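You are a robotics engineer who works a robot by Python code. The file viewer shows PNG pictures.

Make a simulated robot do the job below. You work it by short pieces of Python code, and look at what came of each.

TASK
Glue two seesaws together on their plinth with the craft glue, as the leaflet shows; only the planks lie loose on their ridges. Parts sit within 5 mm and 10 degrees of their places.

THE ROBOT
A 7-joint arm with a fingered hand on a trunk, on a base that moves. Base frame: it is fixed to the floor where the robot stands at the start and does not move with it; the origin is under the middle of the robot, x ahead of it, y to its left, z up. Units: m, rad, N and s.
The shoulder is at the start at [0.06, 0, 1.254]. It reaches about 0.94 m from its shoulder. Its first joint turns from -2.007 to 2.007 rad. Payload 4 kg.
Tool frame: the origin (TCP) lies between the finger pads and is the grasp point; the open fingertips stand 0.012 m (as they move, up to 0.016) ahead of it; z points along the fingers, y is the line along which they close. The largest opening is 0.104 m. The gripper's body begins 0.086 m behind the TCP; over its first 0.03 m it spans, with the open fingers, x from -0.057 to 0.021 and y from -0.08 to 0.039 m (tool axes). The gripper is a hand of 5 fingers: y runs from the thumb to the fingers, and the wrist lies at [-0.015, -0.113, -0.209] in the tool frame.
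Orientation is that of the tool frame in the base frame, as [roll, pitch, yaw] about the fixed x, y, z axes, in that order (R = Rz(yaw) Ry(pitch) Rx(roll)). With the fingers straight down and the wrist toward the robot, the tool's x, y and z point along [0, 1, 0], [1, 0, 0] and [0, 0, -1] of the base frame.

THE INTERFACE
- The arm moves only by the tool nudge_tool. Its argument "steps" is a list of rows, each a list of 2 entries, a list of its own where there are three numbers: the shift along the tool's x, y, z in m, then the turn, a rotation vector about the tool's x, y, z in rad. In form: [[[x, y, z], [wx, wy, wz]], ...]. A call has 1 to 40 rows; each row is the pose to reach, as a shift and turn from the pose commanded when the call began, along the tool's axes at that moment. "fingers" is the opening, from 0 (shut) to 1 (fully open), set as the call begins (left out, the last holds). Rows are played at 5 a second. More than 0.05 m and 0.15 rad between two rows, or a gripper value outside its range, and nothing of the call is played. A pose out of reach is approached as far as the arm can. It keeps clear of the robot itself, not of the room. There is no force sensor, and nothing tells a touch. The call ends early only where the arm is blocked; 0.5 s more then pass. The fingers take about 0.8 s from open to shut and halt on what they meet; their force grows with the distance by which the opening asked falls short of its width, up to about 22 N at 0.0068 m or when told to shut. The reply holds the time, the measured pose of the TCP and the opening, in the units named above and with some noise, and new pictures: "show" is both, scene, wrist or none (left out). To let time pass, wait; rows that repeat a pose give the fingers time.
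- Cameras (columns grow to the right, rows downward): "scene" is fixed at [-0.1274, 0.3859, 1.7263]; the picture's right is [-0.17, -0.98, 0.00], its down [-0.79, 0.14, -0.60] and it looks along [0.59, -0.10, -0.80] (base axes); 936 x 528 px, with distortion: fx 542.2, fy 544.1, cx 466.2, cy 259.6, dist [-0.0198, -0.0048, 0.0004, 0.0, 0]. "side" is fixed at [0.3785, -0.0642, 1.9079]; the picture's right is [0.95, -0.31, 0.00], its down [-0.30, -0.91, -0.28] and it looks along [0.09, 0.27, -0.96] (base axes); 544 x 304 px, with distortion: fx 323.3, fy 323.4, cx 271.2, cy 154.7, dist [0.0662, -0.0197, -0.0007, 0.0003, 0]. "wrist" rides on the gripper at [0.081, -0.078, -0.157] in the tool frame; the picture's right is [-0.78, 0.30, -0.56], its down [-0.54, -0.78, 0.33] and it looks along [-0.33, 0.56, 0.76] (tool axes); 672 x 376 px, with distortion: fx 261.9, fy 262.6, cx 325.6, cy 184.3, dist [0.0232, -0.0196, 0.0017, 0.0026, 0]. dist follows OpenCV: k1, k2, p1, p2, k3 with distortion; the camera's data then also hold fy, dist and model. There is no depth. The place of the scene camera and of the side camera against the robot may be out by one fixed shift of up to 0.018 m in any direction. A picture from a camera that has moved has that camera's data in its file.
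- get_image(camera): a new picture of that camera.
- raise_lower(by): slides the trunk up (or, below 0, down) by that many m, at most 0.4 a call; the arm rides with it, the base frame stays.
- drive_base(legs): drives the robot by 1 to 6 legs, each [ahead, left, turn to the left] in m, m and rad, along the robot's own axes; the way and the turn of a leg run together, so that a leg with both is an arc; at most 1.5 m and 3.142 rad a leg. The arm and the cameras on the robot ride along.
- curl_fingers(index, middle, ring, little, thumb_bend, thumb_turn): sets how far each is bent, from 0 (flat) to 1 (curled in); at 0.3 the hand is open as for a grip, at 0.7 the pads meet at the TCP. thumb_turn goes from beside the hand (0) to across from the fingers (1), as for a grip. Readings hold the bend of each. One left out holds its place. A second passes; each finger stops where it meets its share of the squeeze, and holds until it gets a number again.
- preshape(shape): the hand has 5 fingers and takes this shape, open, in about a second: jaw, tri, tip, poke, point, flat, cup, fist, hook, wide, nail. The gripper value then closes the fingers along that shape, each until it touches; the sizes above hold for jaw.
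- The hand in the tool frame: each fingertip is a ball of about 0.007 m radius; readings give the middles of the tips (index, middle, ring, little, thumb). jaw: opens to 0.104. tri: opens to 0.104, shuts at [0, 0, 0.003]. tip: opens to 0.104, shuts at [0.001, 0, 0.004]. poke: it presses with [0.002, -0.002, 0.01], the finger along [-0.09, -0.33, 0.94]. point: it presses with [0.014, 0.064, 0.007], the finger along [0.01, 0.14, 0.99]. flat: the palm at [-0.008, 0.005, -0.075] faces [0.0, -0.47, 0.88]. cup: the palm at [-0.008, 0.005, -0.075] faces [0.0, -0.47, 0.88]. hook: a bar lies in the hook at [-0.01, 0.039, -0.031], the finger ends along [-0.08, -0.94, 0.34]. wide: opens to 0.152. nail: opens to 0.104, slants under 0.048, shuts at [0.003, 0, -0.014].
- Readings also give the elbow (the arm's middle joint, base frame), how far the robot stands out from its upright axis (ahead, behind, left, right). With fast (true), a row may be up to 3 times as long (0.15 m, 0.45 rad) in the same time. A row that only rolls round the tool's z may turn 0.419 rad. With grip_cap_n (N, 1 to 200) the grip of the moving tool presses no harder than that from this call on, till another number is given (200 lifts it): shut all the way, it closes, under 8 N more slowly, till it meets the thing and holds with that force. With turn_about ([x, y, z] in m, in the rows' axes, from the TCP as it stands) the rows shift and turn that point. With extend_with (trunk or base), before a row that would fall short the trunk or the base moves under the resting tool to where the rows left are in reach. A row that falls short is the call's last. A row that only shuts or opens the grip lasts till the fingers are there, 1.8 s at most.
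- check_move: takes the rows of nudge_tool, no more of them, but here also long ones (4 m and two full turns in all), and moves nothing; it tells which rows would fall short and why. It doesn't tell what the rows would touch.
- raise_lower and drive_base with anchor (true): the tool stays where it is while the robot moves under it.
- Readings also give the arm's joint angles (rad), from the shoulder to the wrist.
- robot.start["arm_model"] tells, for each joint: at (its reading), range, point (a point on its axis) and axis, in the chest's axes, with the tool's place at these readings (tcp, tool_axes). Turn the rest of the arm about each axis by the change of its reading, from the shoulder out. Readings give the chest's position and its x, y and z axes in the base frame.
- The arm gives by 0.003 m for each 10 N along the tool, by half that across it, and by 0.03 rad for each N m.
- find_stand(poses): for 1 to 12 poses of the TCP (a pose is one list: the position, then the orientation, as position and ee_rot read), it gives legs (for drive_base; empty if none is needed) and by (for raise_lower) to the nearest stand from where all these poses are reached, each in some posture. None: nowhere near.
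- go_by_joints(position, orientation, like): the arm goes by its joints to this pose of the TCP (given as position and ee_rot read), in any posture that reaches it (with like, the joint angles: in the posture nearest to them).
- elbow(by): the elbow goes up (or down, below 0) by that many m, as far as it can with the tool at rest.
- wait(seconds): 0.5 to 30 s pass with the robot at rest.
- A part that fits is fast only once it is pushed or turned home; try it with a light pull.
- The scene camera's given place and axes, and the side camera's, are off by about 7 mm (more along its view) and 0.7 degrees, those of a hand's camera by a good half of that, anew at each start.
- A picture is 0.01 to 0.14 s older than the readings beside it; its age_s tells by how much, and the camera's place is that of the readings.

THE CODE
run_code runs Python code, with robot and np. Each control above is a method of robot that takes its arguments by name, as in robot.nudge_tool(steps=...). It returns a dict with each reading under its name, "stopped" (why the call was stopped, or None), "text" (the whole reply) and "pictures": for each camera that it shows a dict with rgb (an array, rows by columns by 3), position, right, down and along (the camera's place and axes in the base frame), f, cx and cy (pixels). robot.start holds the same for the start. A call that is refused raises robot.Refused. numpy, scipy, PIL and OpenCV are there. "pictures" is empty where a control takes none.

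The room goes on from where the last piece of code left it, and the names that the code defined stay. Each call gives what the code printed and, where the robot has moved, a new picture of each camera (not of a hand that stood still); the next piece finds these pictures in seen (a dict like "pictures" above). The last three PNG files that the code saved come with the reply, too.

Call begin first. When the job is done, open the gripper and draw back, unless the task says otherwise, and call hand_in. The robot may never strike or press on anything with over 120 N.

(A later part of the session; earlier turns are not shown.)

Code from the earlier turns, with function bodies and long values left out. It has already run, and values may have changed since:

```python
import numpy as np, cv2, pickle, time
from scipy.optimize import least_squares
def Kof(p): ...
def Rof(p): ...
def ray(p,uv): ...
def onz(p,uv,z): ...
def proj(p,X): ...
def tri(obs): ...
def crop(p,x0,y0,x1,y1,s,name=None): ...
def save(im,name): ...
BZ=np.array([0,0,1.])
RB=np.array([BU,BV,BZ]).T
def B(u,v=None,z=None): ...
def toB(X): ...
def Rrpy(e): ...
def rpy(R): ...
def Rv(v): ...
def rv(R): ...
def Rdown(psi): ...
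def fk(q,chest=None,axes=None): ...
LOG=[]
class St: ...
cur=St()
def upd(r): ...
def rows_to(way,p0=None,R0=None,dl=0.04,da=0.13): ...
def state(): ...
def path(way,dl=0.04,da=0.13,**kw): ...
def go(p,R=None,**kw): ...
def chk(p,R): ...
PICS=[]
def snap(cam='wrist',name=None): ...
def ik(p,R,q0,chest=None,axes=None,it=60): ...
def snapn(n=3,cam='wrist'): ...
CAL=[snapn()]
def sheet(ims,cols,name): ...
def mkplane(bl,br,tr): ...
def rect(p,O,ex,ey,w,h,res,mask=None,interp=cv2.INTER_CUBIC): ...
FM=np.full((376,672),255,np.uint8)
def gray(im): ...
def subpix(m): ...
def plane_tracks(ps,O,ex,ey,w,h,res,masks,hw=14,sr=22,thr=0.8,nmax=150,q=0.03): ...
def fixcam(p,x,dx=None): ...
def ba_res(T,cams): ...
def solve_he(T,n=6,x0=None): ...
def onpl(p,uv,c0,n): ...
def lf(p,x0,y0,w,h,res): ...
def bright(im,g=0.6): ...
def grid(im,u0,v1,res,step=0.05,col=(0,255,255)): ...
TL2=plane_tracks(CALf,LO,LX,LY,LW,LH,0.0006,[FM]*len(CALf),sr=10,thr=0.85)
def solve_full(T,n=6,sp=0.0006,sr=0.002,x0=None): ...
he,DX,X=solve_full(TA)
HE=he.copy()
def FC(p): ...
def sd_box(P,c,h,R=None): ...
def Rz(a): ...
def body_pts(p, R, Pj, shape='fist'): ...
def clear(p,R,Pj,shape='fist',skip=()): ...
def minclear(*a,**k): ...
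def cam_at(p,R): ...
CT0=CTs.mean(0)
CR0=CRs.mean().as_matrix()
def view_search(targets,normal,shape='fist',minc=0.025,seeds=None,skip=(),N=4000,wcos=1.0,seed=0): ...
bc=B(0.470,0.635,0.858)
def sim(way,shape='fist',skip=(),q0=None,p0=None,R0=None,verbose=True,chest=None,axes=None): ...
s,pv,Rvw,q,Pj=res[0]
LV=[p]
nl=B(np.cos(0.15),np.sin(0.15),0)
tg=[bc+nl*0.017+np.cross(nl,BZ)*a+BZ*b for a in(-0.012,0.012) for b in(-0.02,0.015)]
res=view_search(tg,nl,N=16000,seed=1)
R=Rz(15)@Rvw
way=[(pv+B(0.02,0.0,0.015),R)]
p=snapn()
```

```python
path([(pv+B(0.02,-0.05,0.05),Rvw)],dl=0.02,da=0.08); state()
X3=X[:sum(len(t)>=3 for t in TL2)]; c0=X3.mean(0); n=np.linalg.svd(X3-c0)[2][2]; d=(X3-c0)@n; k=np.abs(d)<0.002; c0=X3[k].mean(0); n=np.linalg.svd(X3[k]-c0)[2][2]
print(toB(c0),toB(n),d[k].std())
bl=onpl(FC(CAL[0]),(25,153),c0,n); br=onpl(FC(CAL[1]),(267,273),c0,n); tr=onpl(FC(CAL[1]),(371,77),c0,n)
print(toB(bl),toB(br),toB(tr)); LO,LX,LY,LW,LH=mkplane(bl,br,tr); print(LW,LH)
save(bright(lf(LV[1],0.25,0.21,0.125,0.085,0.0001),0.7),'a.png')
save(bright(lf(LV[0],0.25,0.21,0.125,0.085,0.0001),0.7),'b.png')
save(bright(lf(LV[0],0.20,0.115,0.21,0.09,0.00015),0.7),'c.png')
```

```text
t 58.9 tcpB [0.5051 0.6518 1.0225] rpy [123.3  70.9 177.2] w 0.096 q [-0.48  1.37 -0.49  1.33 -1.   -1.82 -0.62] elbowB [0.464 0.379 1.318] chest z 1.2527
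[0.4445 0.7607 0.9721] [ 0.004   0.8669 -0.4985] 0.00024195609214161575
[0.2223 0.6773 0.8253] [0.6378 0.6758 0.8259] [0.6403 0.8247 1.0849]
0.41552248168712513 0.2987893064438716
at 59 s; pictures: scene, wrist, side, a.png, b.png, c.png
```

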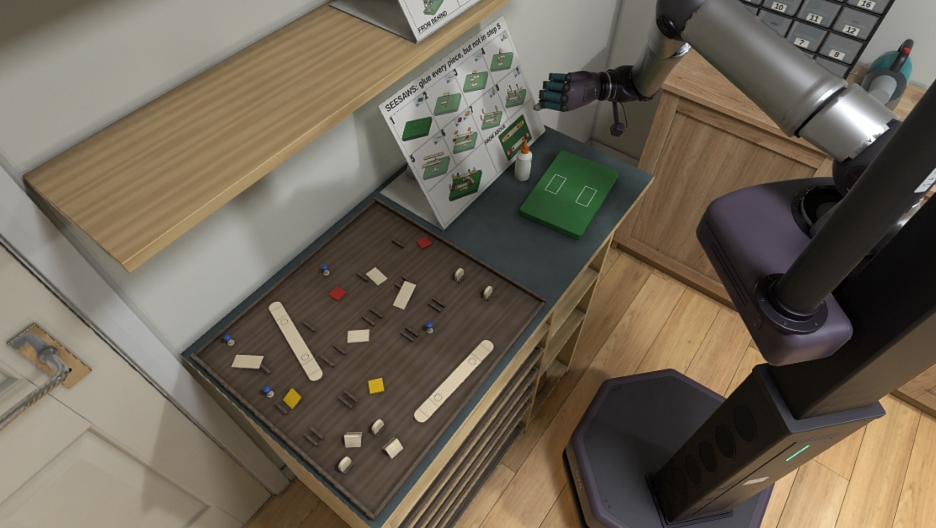

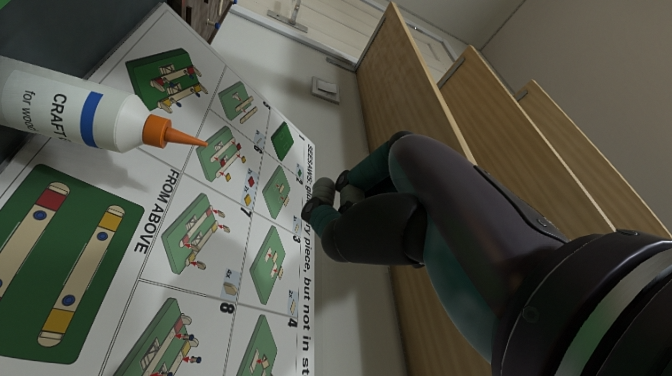

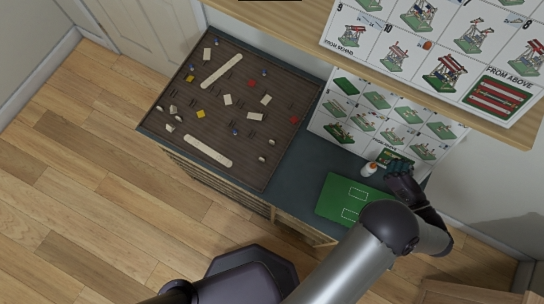

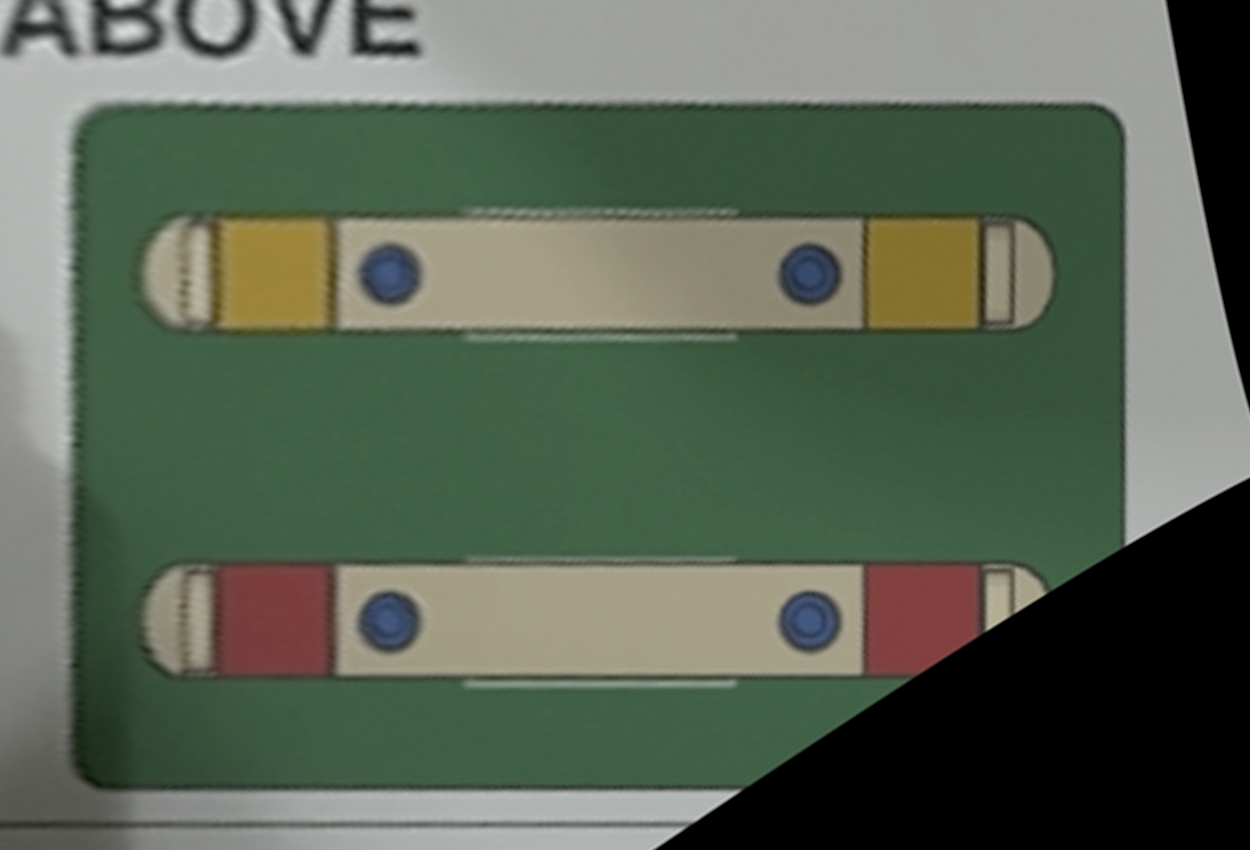

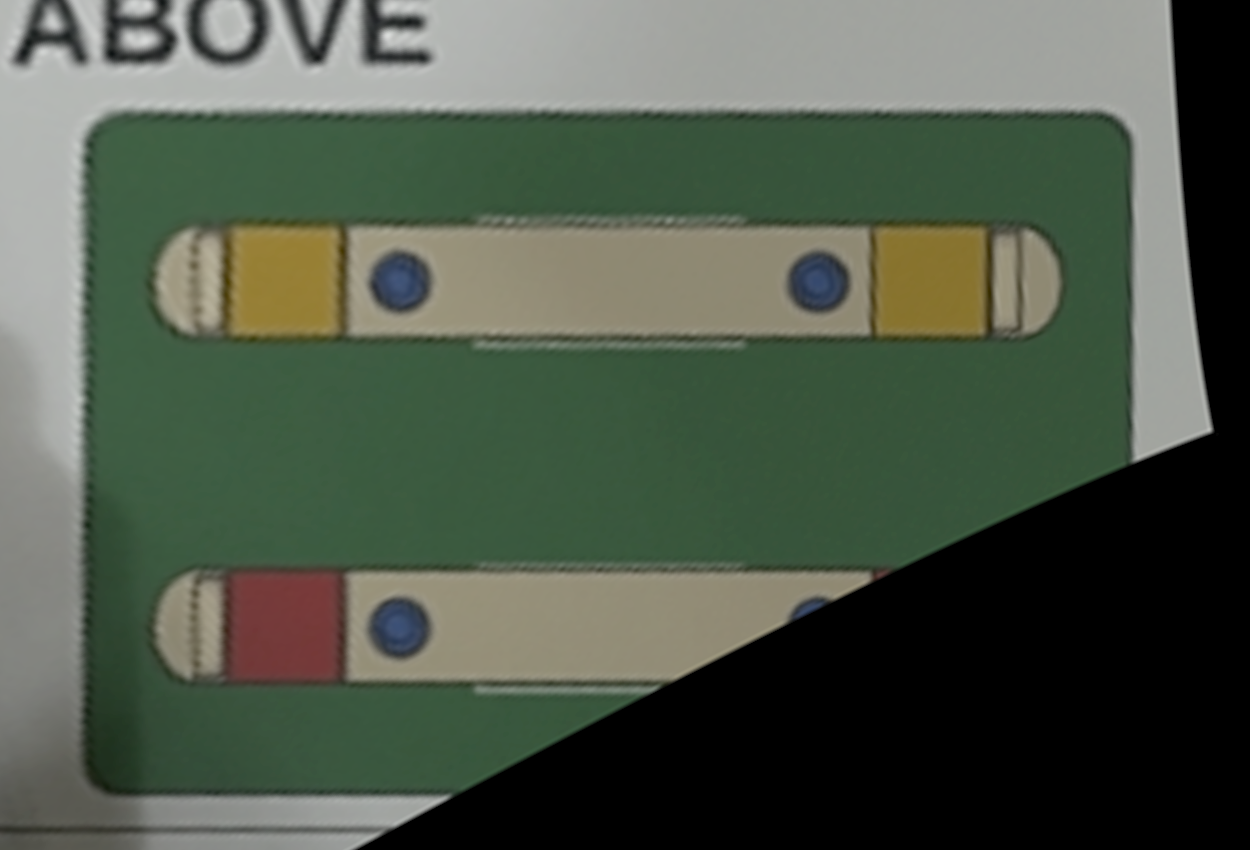

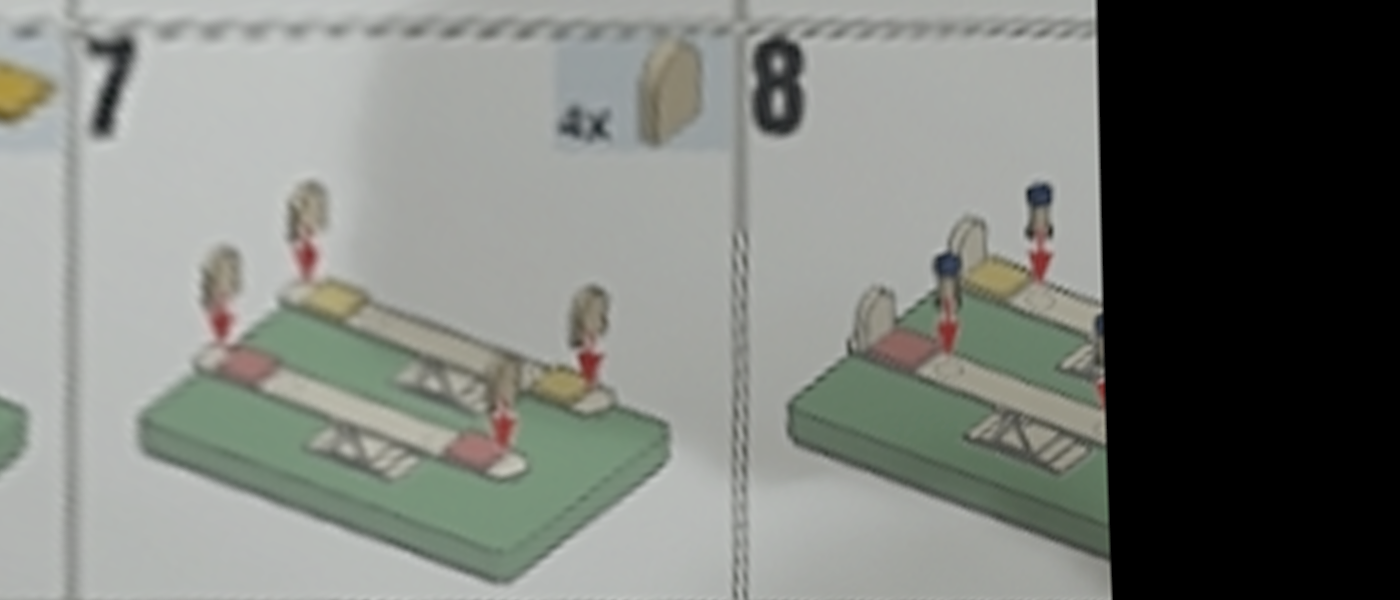

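```python
way=[(B(0.50,0.56,1.05),Rz(0)@Rvw),(B(0.45,0.50,1.0),Rdown(45))]
sim(way); path(way,dl=0.03,da=0.1); state()
HS={}
def fing(f,**kw):
    return upd(robot.nudge_tool(steps=[[[0,0,0],[0,0,0]]],fingers=float(f),**kw))
upd(robot.preshape(shape='nail'))
ims=[]
for f in (1.0,0.5,0.42,0.34,0.24,0.15,0.06,0.0):
    fing(f); p=snapn(2); HS['nail',f]=p; print(f,cur.w,cur.r['bend'],cur.r['fingertips'][0],cur.r['fingertips'][1],cur.r['fingertips'][4]); ims.append(crop(p,250,110,450,350,2))
sheet(ims,4,'a.png')
```

```text
clear {} err 0.0002 jm [1.19 0.98 2.   0.48 1.76 0.01 2.21] q [-0.68  0.67 -0.22  2.08 -0.87 -0.36  0.7 ]
t 64.2 tcpB [0.4515 0.5002 1.0012] rpy [-179.8    0.1  134.8] w 0.096 q [-0.4   0.66  0.1   2.08 -0.59 -0.25  0.29] elbowB [0.448 0.249 1.532] chest z 1.2538
1.0 0.0945 [0.32, 0.93, 0.95, 0.96, 0.34, 0.97] [-0.0007, 0.0552, 0.0034] [-0.0083, -0.0042, -0.0471] [-0.0004, -0.059, 0.0017]
0.5 0.0523 [0.57, 0.93, 0.95, 0.96, 0.38, 1.0] [-0.0002, 0.0329, -0.0113] [-0.0083, -0.0042, -0.0471] [0.0001, -0.034, -0.0114]
0.42 0.0431 [0.63, 0.93, 0.95, 0.96, 0.41, 1.0] [0.0021, 0.0287, -0.014] [-0.0083, -0.0042, -0.0471] [0.0007, -0.0292, -0.0149]
0.34 0.0348 [0.67, 0.93, 0.95, 0.96, 0.48, 1.0] [0.0016, 0.0255, -0.0128] [-0.0083, -0.0042, -0.0471] [0.0019, -0.0255, -0.0162]
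0.24 0.0253 [0.71, 0.93, 0.95, 0.96, 0.5, 1.0] [0.0026, 0.02, -0.0136] [-0.0083, -0.0042, -0.0471] [0.0023, -0.0199, -0.0149]
0.15 0.015 [0.73, 0.93, 0.95, 0.96, 0.5, 1.0] [0.0028, 0.0149, -0.0131] [-0.0083, -0.0042, -0.0471] [0.0035, -0.0161, -0.015]
0.06 0.0055 [0.74, 0.93, 0.95, 0.96, 0.5, 1.0] [0.0046, 0.0094, -0.0134] [-0.0083, -0.0042, -0.0471] [0.0036, -0.0111, -0.0157]
0.0 0.0 [0.76, 0.99, 1.0, 1.0, 0.53, 1.0] [0.0055, 0.0047, -0.0141] [-0.009, -0.0043, -0.0554] [0.0016, -0.005, -0.0162]
at 80 s; pictures: scene, wrist, side, a.png
```

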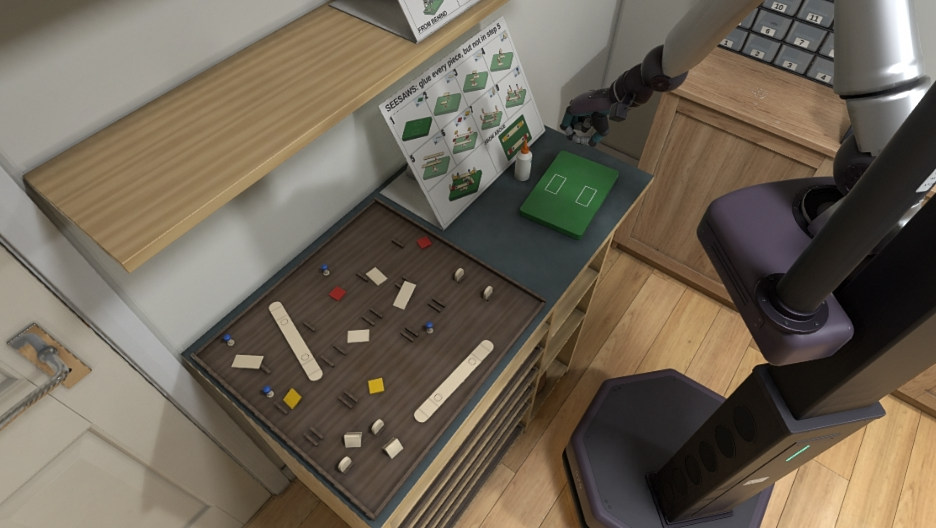

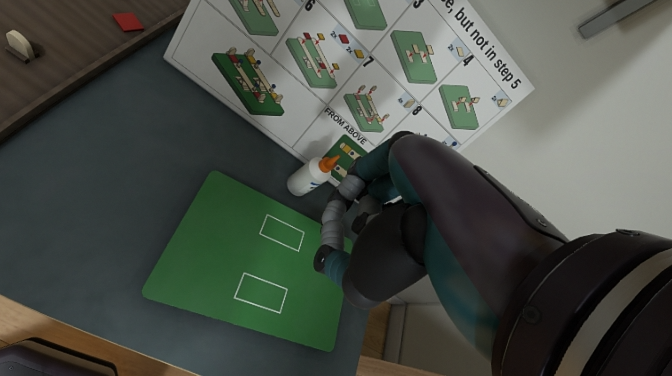

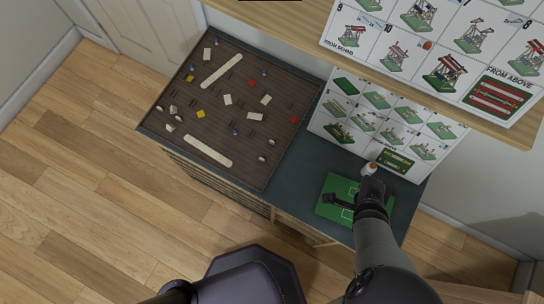

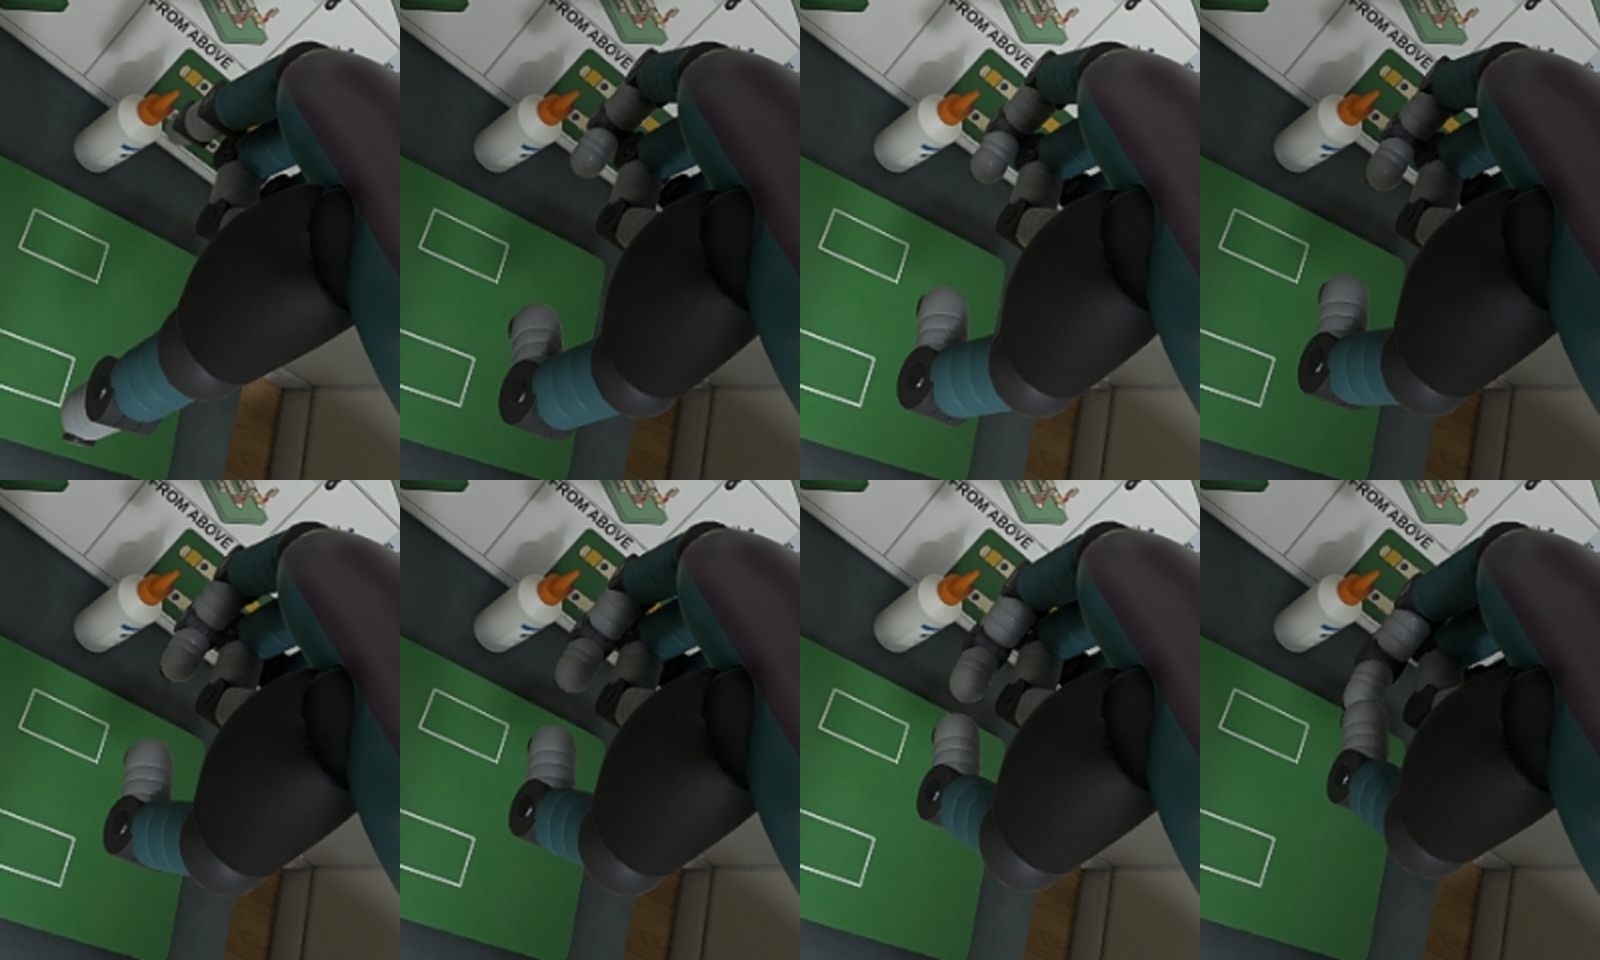

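```python
def toolcam(he=None):
    c=dict(robot.start['pictures']['wrist']); c['position']=CT0.copy(); c['right'],c['down'],c['along']=CR0.T; return fixcam(c,HE if he is None else he)
def draw_tips(p,box=(250,110,450,350),s=2,which=(0,1,2,3,4),he=None):
    im=bright(crop(p,*box,s),0.7); c=toolcam(he)
    for k in which:
        t=np.array(p['rd']['fingertips'][k]); d=t-c['position']; d/=np.linalg.norm(d); e1=np.cross(d,[1,0,0]); e1/=np.linalg.norm(e1); e2=np.cross(d,e1)
        a=np.linspace(0,2*np.pi,30)[:,None]; uv=proj(c,t+0.007*(np.cos(a)*e1+np.sin(a)*e2))
        cv2.polylines(im,[(((uv-box[:2])+0.5)*s*16-8).astype(np.int32)],True,(255,0,0),1,cv2.LINE_AA,4)
    return im
ims=[]
for sh in('tip','tri','jaw'):
    upd(robot.preshape(shape=sh))
    for f in (0.5,0.34,0.15,0.05):
        fing(f); p=snapn(2); HS[sh,f]=p; print(sh,f,cur.w,cur.r['fingertips']); ims.append(draw_tips(p))
sheet(ims,4,'a.png')
sheet([draw_tips(HS[k],(290,150,370,290),6,(0,4)) for k in [('nail',0.34),('nail',0.15),('tip',0.34)]],3,'b.png')
```

```text
tip 0.5 0.052 [[0.0004, 0.0336, 0.0044], [-0.0091, -0.0041, -0.046], [-0.0249, -0.007, -0.0544], [-0.0362, -0.0081, -0.0611], [-0.0001, -0.0334, 0.0036]]
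Traceback (most recent call last):
  File "code27", line 15, in <module>
    fing(f); p=snapn(2); HS[sh,f]=p; print(sh,f,cur.w,cur.r['fingertips']); ims.append(draw_tips(p))
                                                                                       ~~~~~~~~~^^^
  File "code27", line 7, in draw_tips
    t=np.array(p['rd']['fingertips'][k]); d=t-c['position']; d/=np.linalg.norm(d); e1=np.cross(d,[1,0,0]); e1/=np.linalg.norm(e1); e2=np.cross(d,e1)
               ~~~~~~~^^^^^^^^^^^^^^
KeyError: 'fingertips'
at 83 s; pictures: scene, wrist, side
```

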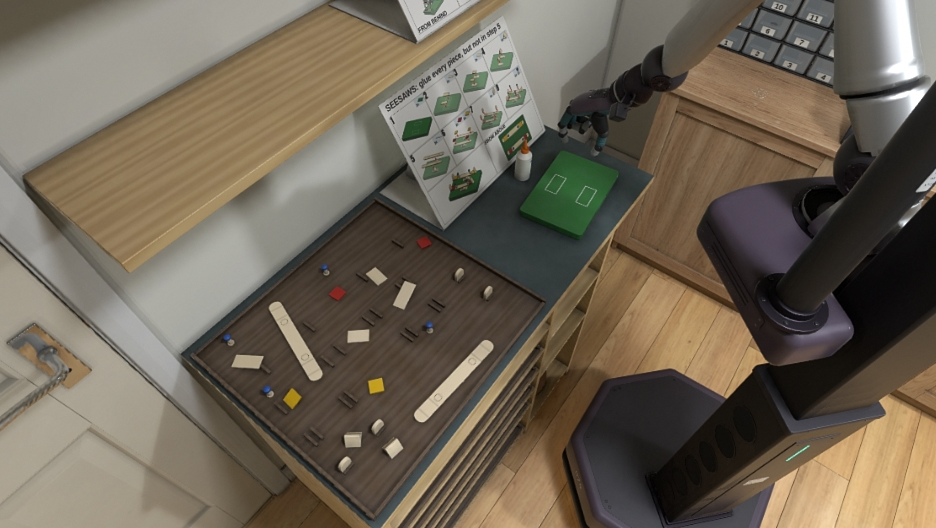

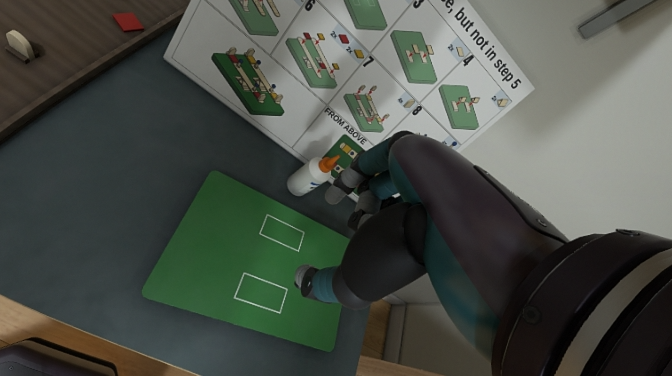

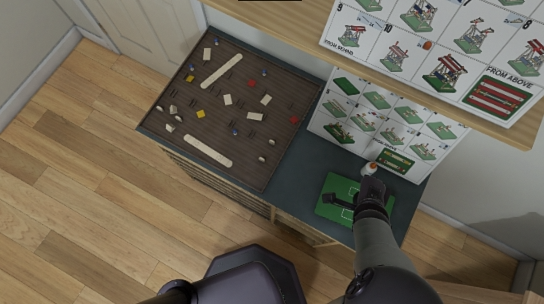

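```python
def snap(cam='wrist',name=None):
    r=robot.get_image(camera=cam); p=dict(r['pictures'][cam]); p['cam']=cam
    p['tp']=cur.p.copy(); p['tR']=cur.R.copy(); p['id']=len(PICS); p['rd']={k:v for k,v in cur.r.items() if k not in('pictures','text')}
    PICS.append(p)
    if name: save(p['rgb'],name)
    return p
for p in PICS:
    m=[l for l in LOG if np.allclose(l['position'],p['tp'],atol=1e-7)]
    p['rd']=m[-1] if m else None
ims=[]
for sh in('tip','tri','jaw','nail'):
    upd(robot.preshape(shape=sh))
    for f in (0.5,0.34,0.15,0.05) if sh!='nail' else (0.34,0.15):
        fing(f); p=snapn(2); HS[sh,f]=p; print(sh,f,cur.w,cur.r['fingertips'],cur.r['position'],p['position']); ims.append(draw_tips(p))
sheet(ims[:12],4,'a.png')
sheet([draw_tips(HS[k],(290,150,370,290),6,(0,4)) for k in [('nail',0.34),('nail',0.15),('tip',0.34)]],3,'b.png')
```

```text
tip 0.5 0.0513 [[0.0002, 0.0329, 0.0045], [-0.0091, -0.0041, -0.046], [-0.0249, -0.007, -0.0544], [-0.0371, -0.0087, -0.0618], [0.0, -0.0335, 0.0035]] [0.6738, 0.0133, 1.0012] [0.5626 0.0166 1.159 ]
tip 0.34 0.0365 [[-0.0002, 0.0245, 0.0033], [-0.0089, -0.0042, -0.0475], [-0.0249, -0.007, -0.0544], [-0.0371, -0.0087, -0.0618], [0.0004, -0.0253, 0.0036]] [0.6738, 0.0133, 1.0012] [0.5626 0.0166 1.159 ]
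tip 0.15 0.0146 [[0.0008, 0.0144, 0.0041], [-0.0089, -0.0042, -0.0475], [-0.0249, -0.007, -0.0544], [-0.0371, -0.0087, -0.0618], [-0.0005, -0.016, 0.0031]] [0.6738, 0.0133, 1.0012] [0.5626 0.0166 1.159 ]
tip 0.05 0.0032 [[0.0011, 0.0098, 0.0055], [-0.009, -0.0038, -0.0471], [-0.0251, -0.0065, -0.0562], [-0.0363, -0.008, -0.0616], [-0.0002, -0.0105, 0.0028]] [0.6738, 0.0133, 1.0012] [0.5626 0.0166 1.159 ]
tri 0.5 0.0514 [[0.0088, 0.0328, 0.0047], [-0.0086, 0.0325, 0.0038], [-0.0251, -0.0065, -0.0562], [-0.0363, -0.008, -0.0616], [0.0003, -0.0335, 0.0021]] [0.6738, 0.0133, 1.0012] [0.5626 0.0166 1.159 ]
tri 0.34 0.036 [[0.0068, 0.0253, 0.0044], [-0.0087, 0.025, 0.0039], [-0.0251, -0.0065, -0.0562], [-0.0364, -0.0085, -0.0617], [-0.0001, -0.0247, 0.0027]] [0.6738, 0.0133, 1.0012] [0.5626 0.0166 1.159 ]
tri 0.15 0.0141 [[0.0076, 0.0152, 0.004], [-0.0092, 0.0158, 0.0039], [-0.0252, -0.0073, -0.0553], [-0.0369, -0.0078, -0.0614], [0.0002, -0.0148, 0.0031]] [0.6738, 0.0133, 1.0012] [0.5626 0.0166 1.159 ]
tri 0.05 0.0059 [[0.0084, 0.0103, 0.004], [-0.0094, 0.01, 0.0038], [-0.0252, -0.0073, -0.0553], [-0.0351, -0.0078, -0.0624], [0.0006, -0.0099, 0.0028]] [0.6738, 0.0133, 1.0012] [0.5626 0.0166 1.159 ]
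jaw 0.5 0.0525 [[0.0069, 0.0339, 0.0046], [-0.0115, 0.0336, 0.0044], [-0.0268, 0.0337, 0.0003], [-0.0428, 0.0348, -0.0124], [-0.0003, -0.0344, 0.0028]] [0.6738, 0.0133, 1.0012] [0.5626 0.0166 1.159 ]
jaw 0.34 0.035 [[0.006, 0.0253, 0.0039], [-0.0113, 0.0248, 0.0048], [-0.0265, 0.0247, -0.0003], [-0.0429, 0.028, -0.0121], [-0.0007, -0.026, 0.0028]] [0.6738, 0.0133, 1.0012] [0.5626 0.0166 1.159 ]
jaw 0.15 0.0167 [[0.0057, 0.0155, 0.0043], [-0.011, 0.015, 0.0032], [-0.0274, 0.0162, -0.0002], [-0.0424, 0.0185, -0.0118], [-0.0005, -0.0162, 0.0036]] [0.6738, 0.0133, 1.0012] [0.5626 0.0166 1.159 ]
jaw 0.05 0.0051 [[0.0063, 0.0105, 0.0039], [-0.0113, 0.0103, 0.0047], [-0.0277, 0.0096, 0.0004], [-0.0417, 0.0119, -0.012], [-0.0001, -0.0111, 0.0028]] [0.6738, 0.0133, 1.0012] [0.5626 0.0166 1.159 ]
nail 0.34 0.0357 [[0.0018, 0.024, -0.0137], [-0.0083, -0.0035, -0.0474], [-0.0252, -0.0073, -0.0548], [-0.0353, -0.0076, -0.0618], [0.0018, -0.0258, -0.0159]] [0.6738, 0.0133, 1.0012] [0.5626 0.0166 1.159 ]
nail 0.15 0.0153 [[0.0028, 0.0144, -0.0133], [-0.0095, -0.004, -0.0476], [-0.0252, -0.0073, -0.0548], [-0.0353, -0.0076, -0.0618], [0.0034, -0.0162, -0.0151]] [0.6738, 0.0133, 1.0012] [0.5626 0.0166 1.159 ]
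at 114 s; pictures: scene, wrist, side, a.png, b.png
```

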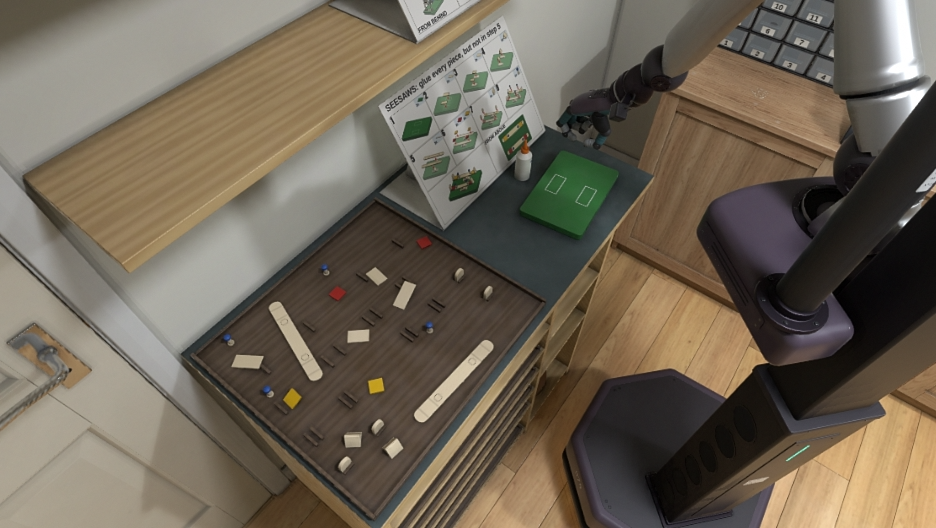

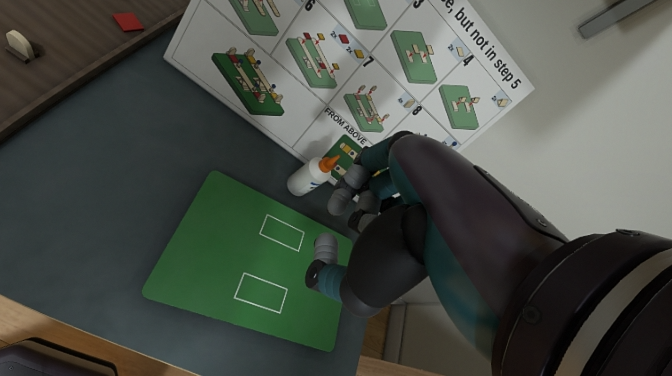

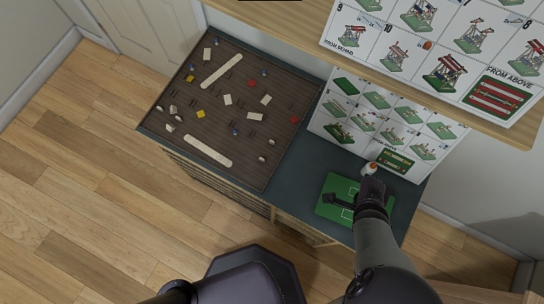

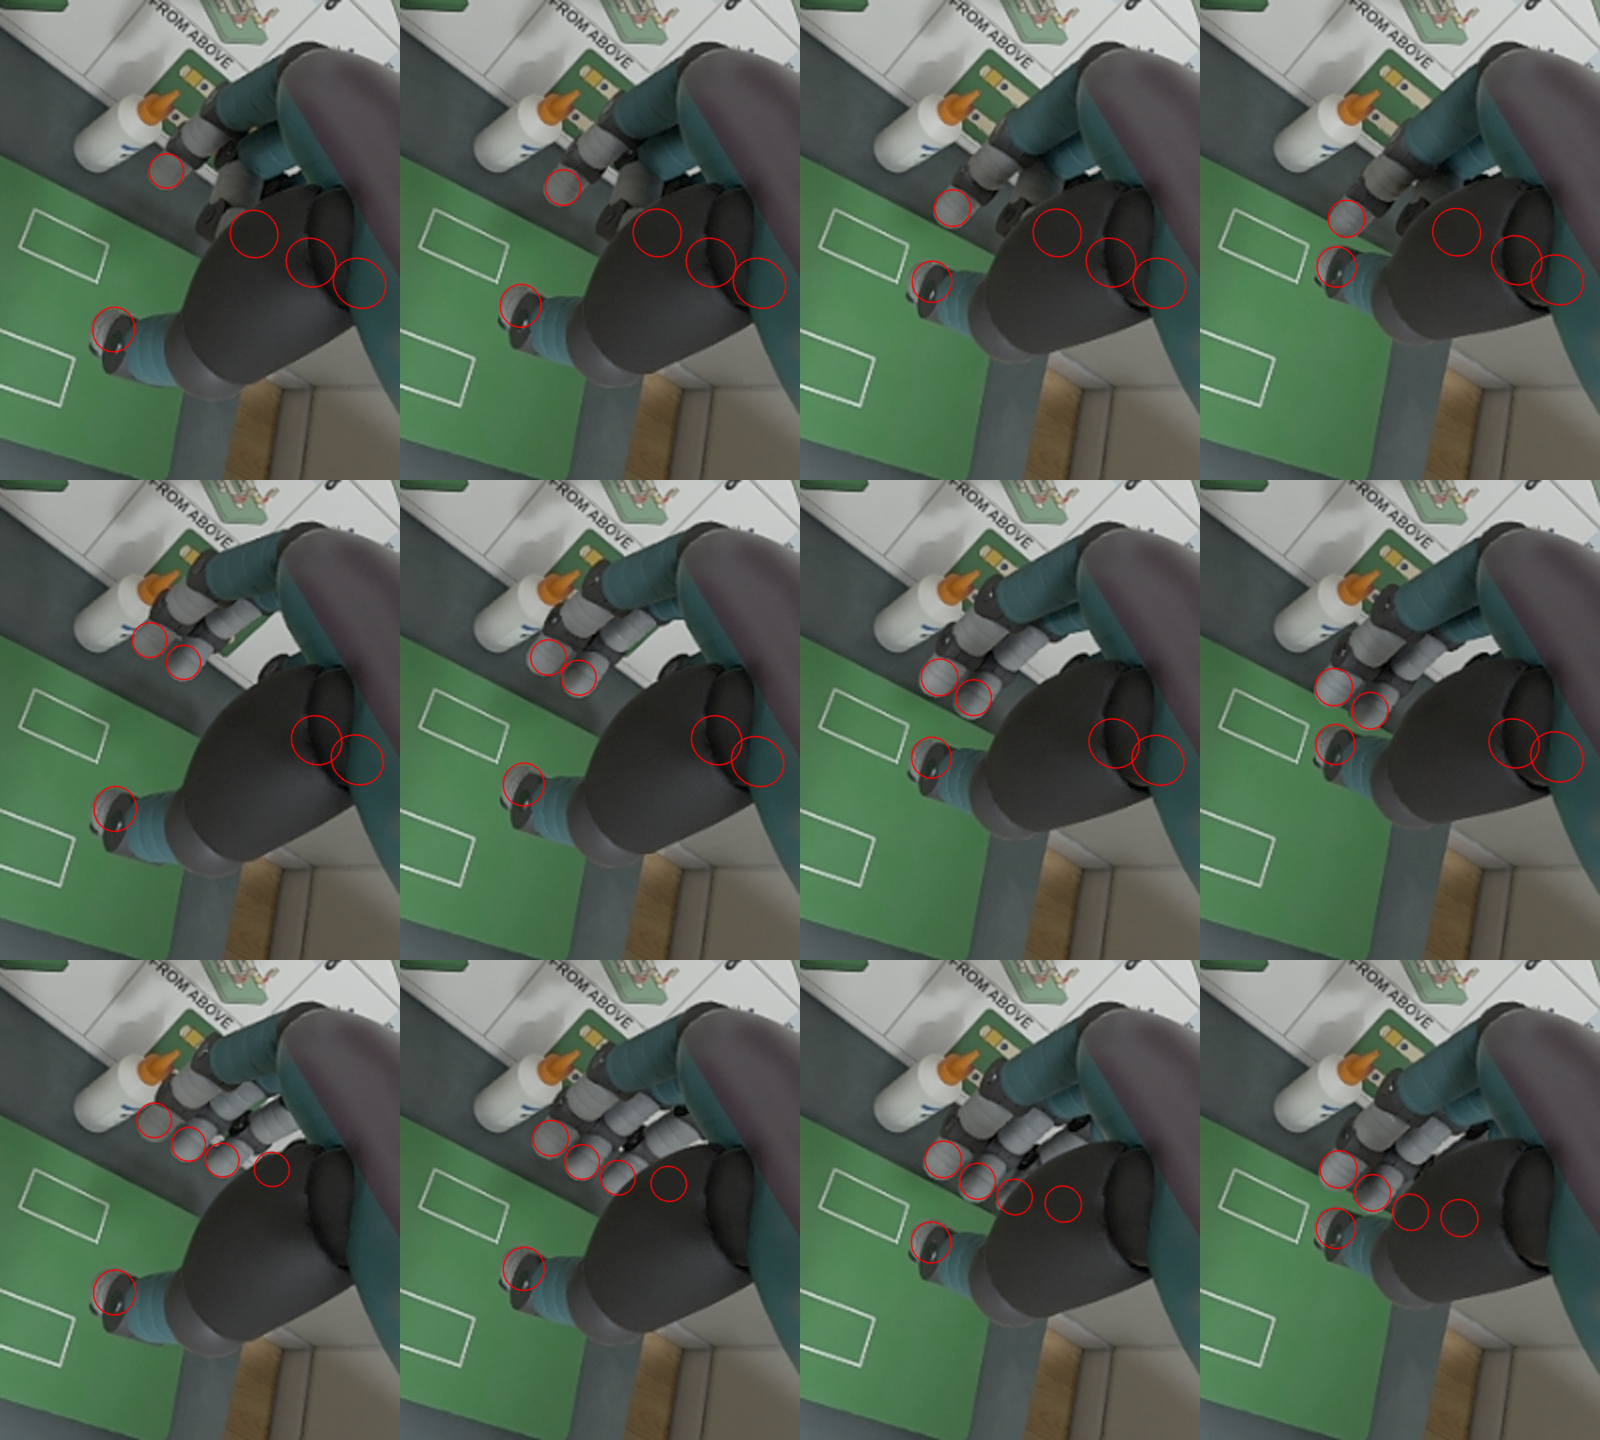

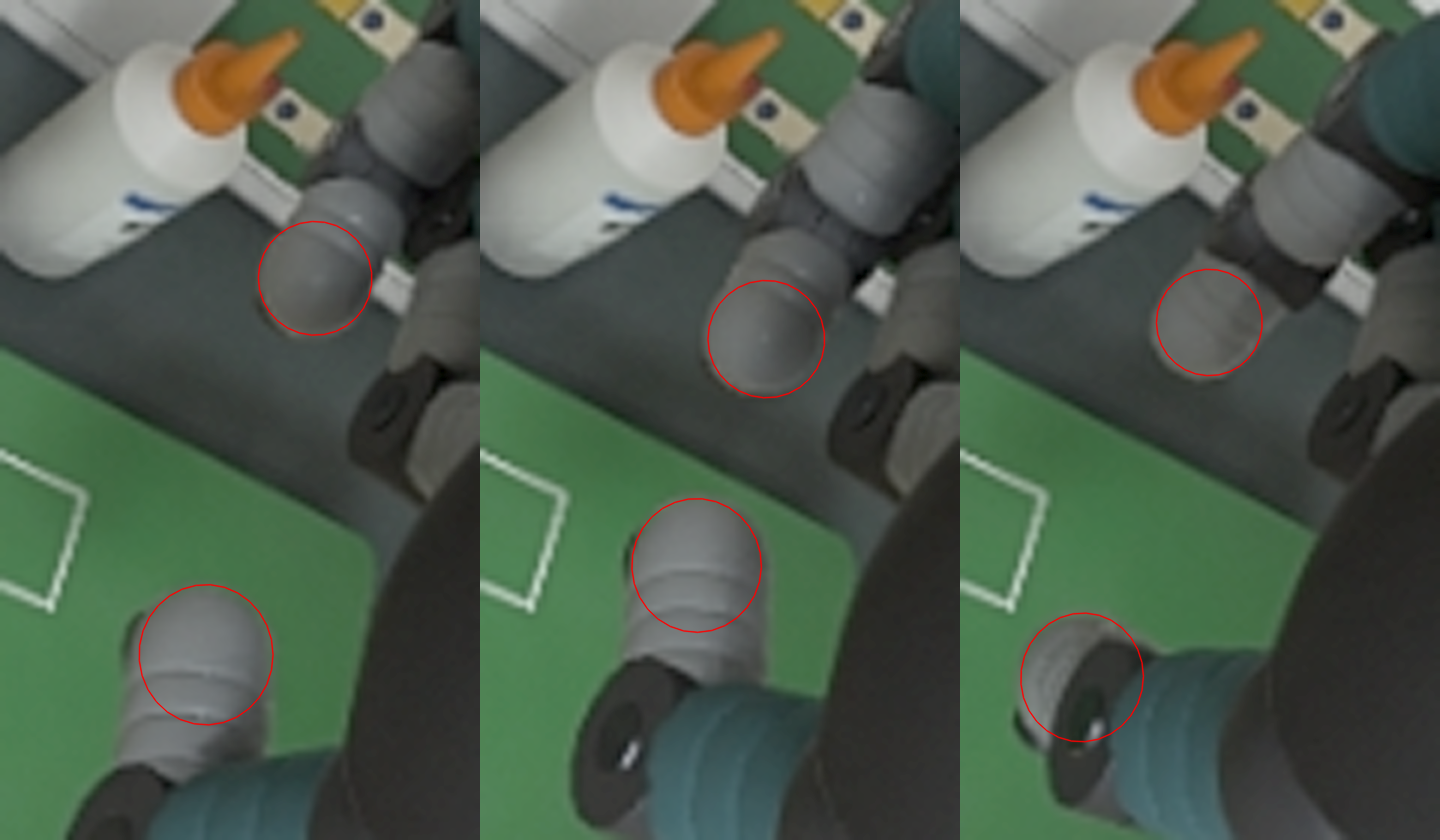

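```python
lib5=r'''
from scipy.ndimage import map_coordinates, gaussian_filter1d
def hand_mask(p,grow=0):
    m=np.full((376,672),255,np.uint8); rd=p['rd']
    if rd is None or rd['shape']=='fist': return FM
    cv2.fillPoly(m,[np.array([(346,225),(358,188),(358,155),(395,126),(430,130),(490,160),(570,232),(672,222),(672,376),(485,376),(430,310),(418,290),(385,300),(352,312),(336,290),(338,260)])],0)
    c=toolcam(); T=np.array(rd['fingertips']); a=np.linspace(0,2*np.pi,12)[:,None]; cir=np.c_[np.cos(a),np.sin(a)]
    def hull(*L): cv2.fillConvexPoly(m,cv2.convexHull(np.vstack([np.array(u)+r*cir for u,r in L]).astype(np.int32)),0)
    nail=rd['shape']=='nail' and rd['gripper_width']<0.06
    for k in range(4):
        if T[k,2]>-0.03:
            k1=proj(c,T[k]+([0,0.022,-0.018] if nail else [0,0.008,-0.025])); hull((proj(c,T[k]),11),(k1,13)); hull((k1,13),((390,155+10*k),16))
    k1=proj(c,T[4]+([0,-0.016,-0.008] if nail else [0,-0.008,-0.012])); hull((proj(c,T[4]),13),(k1,16)); hull((k1,17),((355,285),24))
    if grow: m=cv2.erode(m,np.ones((2*grow+1,2*grow+1),np.uint8))
    return m
def chan(p,kind):
    key='_'+kind
    if key not in p:
        im=p['rgb'].astype(np.float32); r,g,b=im[...,0],im[...,1],im[...,2]
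        p[key]={'lum':im.mean(2),'max':im.max(2),'r':r,'g':g,'b':b,'green':g-0.5*(r+b),'red':r-g,'yel':0.5*(r+g)-b,'blue':b-0.5*(r+g),'orange':r-b}[kind]
    return p[key]
def search(img,uv,nrm,sr,mode,thr):
    # mode: +1 bright inside (falls along nrm), -1 the reverse, 0 any step, 2 bright line, -2 dark line
    s=np.arange(-sr-1.5,sr+1.51,0.25); t=np.c_[-nrm[:,1],nrm[:,0]]; pr=0
    for o in(-0.8,0,0.8):
        P=uv[:,None,:]+s[None,:,None]*nrm[:,None,:]+o*t[:,None,:]
        pr=pr+map_coordinates(img,[P[...,1],P[...,0]],order=1,mode='nearest')/3
    if abs(mode)==2: g=-np.sign(mode)*gaussian_filter1d(pr,3,axis=1,order=2,mode='nearest')*16
    else:
        g=-gaussian_filter1d(pr,2,axis=1,order=1,mode='nearest')*4; g=np.abs(g) if mode==0 else g*mode
    w=g*np.exp(-0.5*(s/(1.3*sr))**2); w[:,:6]=-1; w[:,-6:]=-1
    k=w.argmax(1).clip(1,len(s)-2); i=np.arange(len(k)); a,b,c=g[i,k-1],g[i,k],g[i,k+1]; den=a-2*b+c
    off=s[k]+0.25*np.clip(np.where(den<-1e-6,0.5*(a-c)/np.minimum(den,-1e-6),0),-1,1)
    return off,(b>thr)&(k>6)&(k<len(s)-7)
def seg_samples(cam,V,idx,step=2.0,trim=0.8):
    U=np.atleast_2d(proj(cam,V)); out=[]
    for i,j in idx:
        L=np.linalg.norm(U[j]-U[i])
        if not np.isfinite(L) or L>2000 or L<0.2: continue
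        n=max(1,int((L-2*trim)/step)); e=min(0.5,trim/L)
        for s in (np.linspace(e,1-e,n) if n>1 else [0.5]): out.append((i,j,s))
    return out
def hull_idx(cam,V):
    U=proj(dict(cam,dist=np.zeros(5)),V); h=cv2.convexHull(U.astype(np.float32),returnPoints=False,clockwise=False).ravel()
    u=U[h]; area=np.sum(u[:,0]*np.roll(u[:,1],-1)-np.roll(u[:,0],-1)*u[:,1])
    if area<0: h=h[::-1]
    return list(zip(h,np.roll(h,-1)))
def fit(model,x0,views,srs=(6,3,2,1.5),prior=None,scale=None,step=2.0,camfn=None,masks=None,verbose=False):
    """model(x)-> list of dict(V=verts, idx=segments or 'hull', ch=, mode=, thr=, occ=[convex vertex sets])"""
    x=np.array(x0,float); x0=x.copy(); camfn=camfn or (lambda k,x:views[k]); prior=np.full(len(x),1.) if prior is None else np.array(prior,float)
    masks=masks or [hand_mask(v) if v.get('cam','wrist')=='wrist' else np.full(v['rgb'].shape[:2],255,np.uint8) for v in views]
    for sr in srs:
        M=model(x); data=[]
        for k,v in enumerate(views):
            cam=camfn(k,x)
            for mi,m in enumerate(M):
                V=m['V']; cc=(V-cam['position'])@Rof(cam)
                if cc[:,2].min()<0.02: continue
                idx=hull_idx(cam,V) if isinstance(m['idx'],str) else m['idx']
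                if m.get('keep'): idx=[e for e in idx if m['keep'](*e)]
                Sm=seg_samples(cam,V,idx,step)
                if not Sm: continue
                Sm=np.array(Sm); i,j,s=Sm[:,0].astype(int),Sm[:,1].astype(int),Sm[:,2:3]
                P=V[i]*(1-s)+V[j]*s; uv=np.atleast_2d(proj(cam,P)); d=V[j]-V[i]; t=np.atleast_2d(proj(cam,P+d/np.linalg.norm(d,axis=1)[:,None]*1e-4))-uv; t/=np.linalg.norm(t,axis=1)[:,None]
                nr=np.c_[t[:,1],-t[:,0]]; H,Wd=masks[k].shape; cc=(P-cam['position'])@Rof(cam)
                ok=(uv[:,0]>3)&(uv[:,0]<Wd-4)&(uv[:,1]>3)&(uv[:,1]<H-4)&(np.hypot(cc[:,0],cc[:,1])<1.6*cc[:,2])
                mk=masks[k]
                if m.get('occ'):
                    mk=mk.copy()
                    for O in m['occ']:
                        if ((O-cam['position'])@np.array(cam['along'])).min()>0.02:
                            hp=cv2.convexHull(np.round(proj(cam,O)).astype(np.int32)); cv2.fillConvexPoly(mk,hp,0); cv2.polylines(mk,[hp],True,0,m.get('og',3))
                ok[ok]=mk[np.round(uv[ok,1]).astype(int),np.round(uv[ok,0]).astype(int)]>0
                if not ok.any(): continue
                off,good=search(chan(v,m.get('ch','lum')),uv[ok],nr[ok],sr,m.get('mode',1),m.get('thr',4))
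                sel=np.where(ok)[0][good]
                if len(sel): data.append((k,mi,i[sel],j[sel],s[sel],uv[sel]+nr[sel]*off[good,None],nr[sel],m.get('w',1.),m.get('bias',0.)))
        if not data: raise RuntimeError('no edges')
        def res(x):
            M=model(x); cams=[camfn(k,x) for k in range(len(views))]
            return np.concatenate([w*(((np.atleast_2d(proj(cams[k],M[mi]['V'][i]*(1-s)+M[mi]['V'][j]*s))-tg)*nr).sum(1)+bias) for k,mi,i,j,s,tg,nr,w,bias in data])
        c=max(0.4,sr/4)
        def f(x):
            r=res(x)/c; return np.r_[np.sign(r)*np.sqrt(np.log1p(r*r))*c/0.5,(x-x0)/prior]
        s_=least_squares(f,x,x_scale=np.minimum(prior,0.01) if scale is None else scale,max_nfev=20); x=s_.x
    r=res(x); fit.n=len(r); fit.med=float(np.median(np.abs(r))); fit.inl=float((np.abs(r)<0.7).mean()); fit.data=data
    fit.sd=np.sqrt(np.diag(np.linalg.inv(s_.jac.T@s_.jac)))
    if verbose: print('fit n',fit.n,'med %.2f inl %.2f'%(fit.med,fit.inl))
    return x
def overlay(v,M,cam=None,s=5,pad=14,box=None,g=0.7,col=(255,0,255),ret=False):
    cam=cam or v
    if box is None:
        U=np.vstack([np.atleast_2d(proj(cam,m['V'])) for m in M]); H,Wd=v['rgb'].shape[:2]
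        box=(int(np.clip(U[:,0].min()-pad,0,Wd-10)),int(np.clip(U[:,1].min()-pad,0,H-10)),int(np.clip(U[:,0].max()+pad,10,Wd)),int(np.clip(U[:,1].max()+pad,10,H)))
    im=bright(crop(v,*box,s),g)
    for m in M:
        V=m['V']
        if ((V-cam['position'])@np.array(cam['along'])).min()<0.02: continue
        idx=hull_idx(cam,V) if isinstance(m['idx'],str) else m['idx']
        for i,j in idx:
            t=np.linspace(0,1,6)[:,None]; uv=proj(cam,V[i]*(1-t)+V[j]*t)
            if np.abs(uv).max()<3000: cv2.polylines(im,[(((uv-box[:2])+0.5)*s*16-8).astype(np.int32)],False,m.get('col',col),1,cv2.LINE_AA,4)
    return im
def loop(n,o=0): return [(o+i,o+(i+1)%n) for i in range(n)]
def rectV(l,w,z=0,x=0,y=0): return np.array([(x-l/2,y-w/2,z),(x+l/2,y-w/2,z),(x+l/2,y+w/2,z),(x-l/2,y+w/2,z)])
def boxV(l,w,h,x=0,y=0,z=0): return np.vstack([rectV(l,w,z,x,y),rectV(l,w,z+h,x,y)])
def circV(r,z=0,x=0,y=0,n=24): a=np.arange(n)*2*np.pi/n; return np.c_[x+r*np.cos(a),y+r*np.sin(a),np.full(n,z)]
def T4(p,R): T=np.eye(4); T[:3,:3]=R; T[:3,3]=p; return T
def ap(T,V): return np.array(V)@T[:3,:3].T+T[:3,3]
def poseB(x):
    # u,v,z,yaw(rad in bench frame)[,rx,ry]
    R=RB@Rv([0,0,x[3]])
    if len(x)>=6: R=R@Rv([x[4],x[5],0])
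    return T4(B(x[0],x[1],x[2]),R)
inv=np.linalg.inv
'''
open('lib5.py','w').write(lib5); exec(lib5)
def plinth_model(T,d=(0.23,0.15,0.0585,0.027,0.038),occ=None,lines=True):
    L,Wd,l,w,y=d; r=0.007
    V=np.array([(-L/2+r,-Wd/2,0),(L/2-r,-Wd/2,0),(L/2,-Wd/2+r,0),(L/2,Wd/2-r,0),(L/2-r,Wd/2,0),(-L/2+r,Wd/2,0),(-L/2,Wd/2-r,0),(-L/2,-Wd/2+r,0)])
    M=[dict(V=ap(T,V),idx=[(1,0),(3,2),(5,4),(7,6)],ch='g',mode=1,thr=4,occ=occ,w=0.7)]
    if lines: M+=[dict(V=ap(T,np.vstack([rectV(l,w,0,0,y),rectV(l,w,0,0,-y)])),idx=loop(4)+loop(4,4),ch='lum',mode=2,thr=6,occ=occ)]
    return M
vs=[FC(p) for p in CAL[6:10]]+[FC(HS['nail',0.34])]
x=fit(lambda x:plinth_model(poseB(x[:4]),x[4:]),[0.479,0.511,0.841,0.09,0.23,0.15,0.0585,0.027,0.038],vs,srs=(8,5,3,2),verbose=True); print(x,fit.sd)
PL=x[:4].copy(); PD=x[4:].copy()
sheet([overlay(v,plinth_model(poseB(PL),PD),s=2) for v in vs[:4]],2,'a.png')
```

```text
fit n 1937 med 0.09 inl 1.00
[0.4791 0.5102 0.8414 0.1127 0.2301 0.1504 0.058  0.0271 0.0381] [0.     0.     0.0001 0.0003 0.0001 0.0001 0.0001 0.0001 0.    ]
at 114 s; pictures: a.png
```

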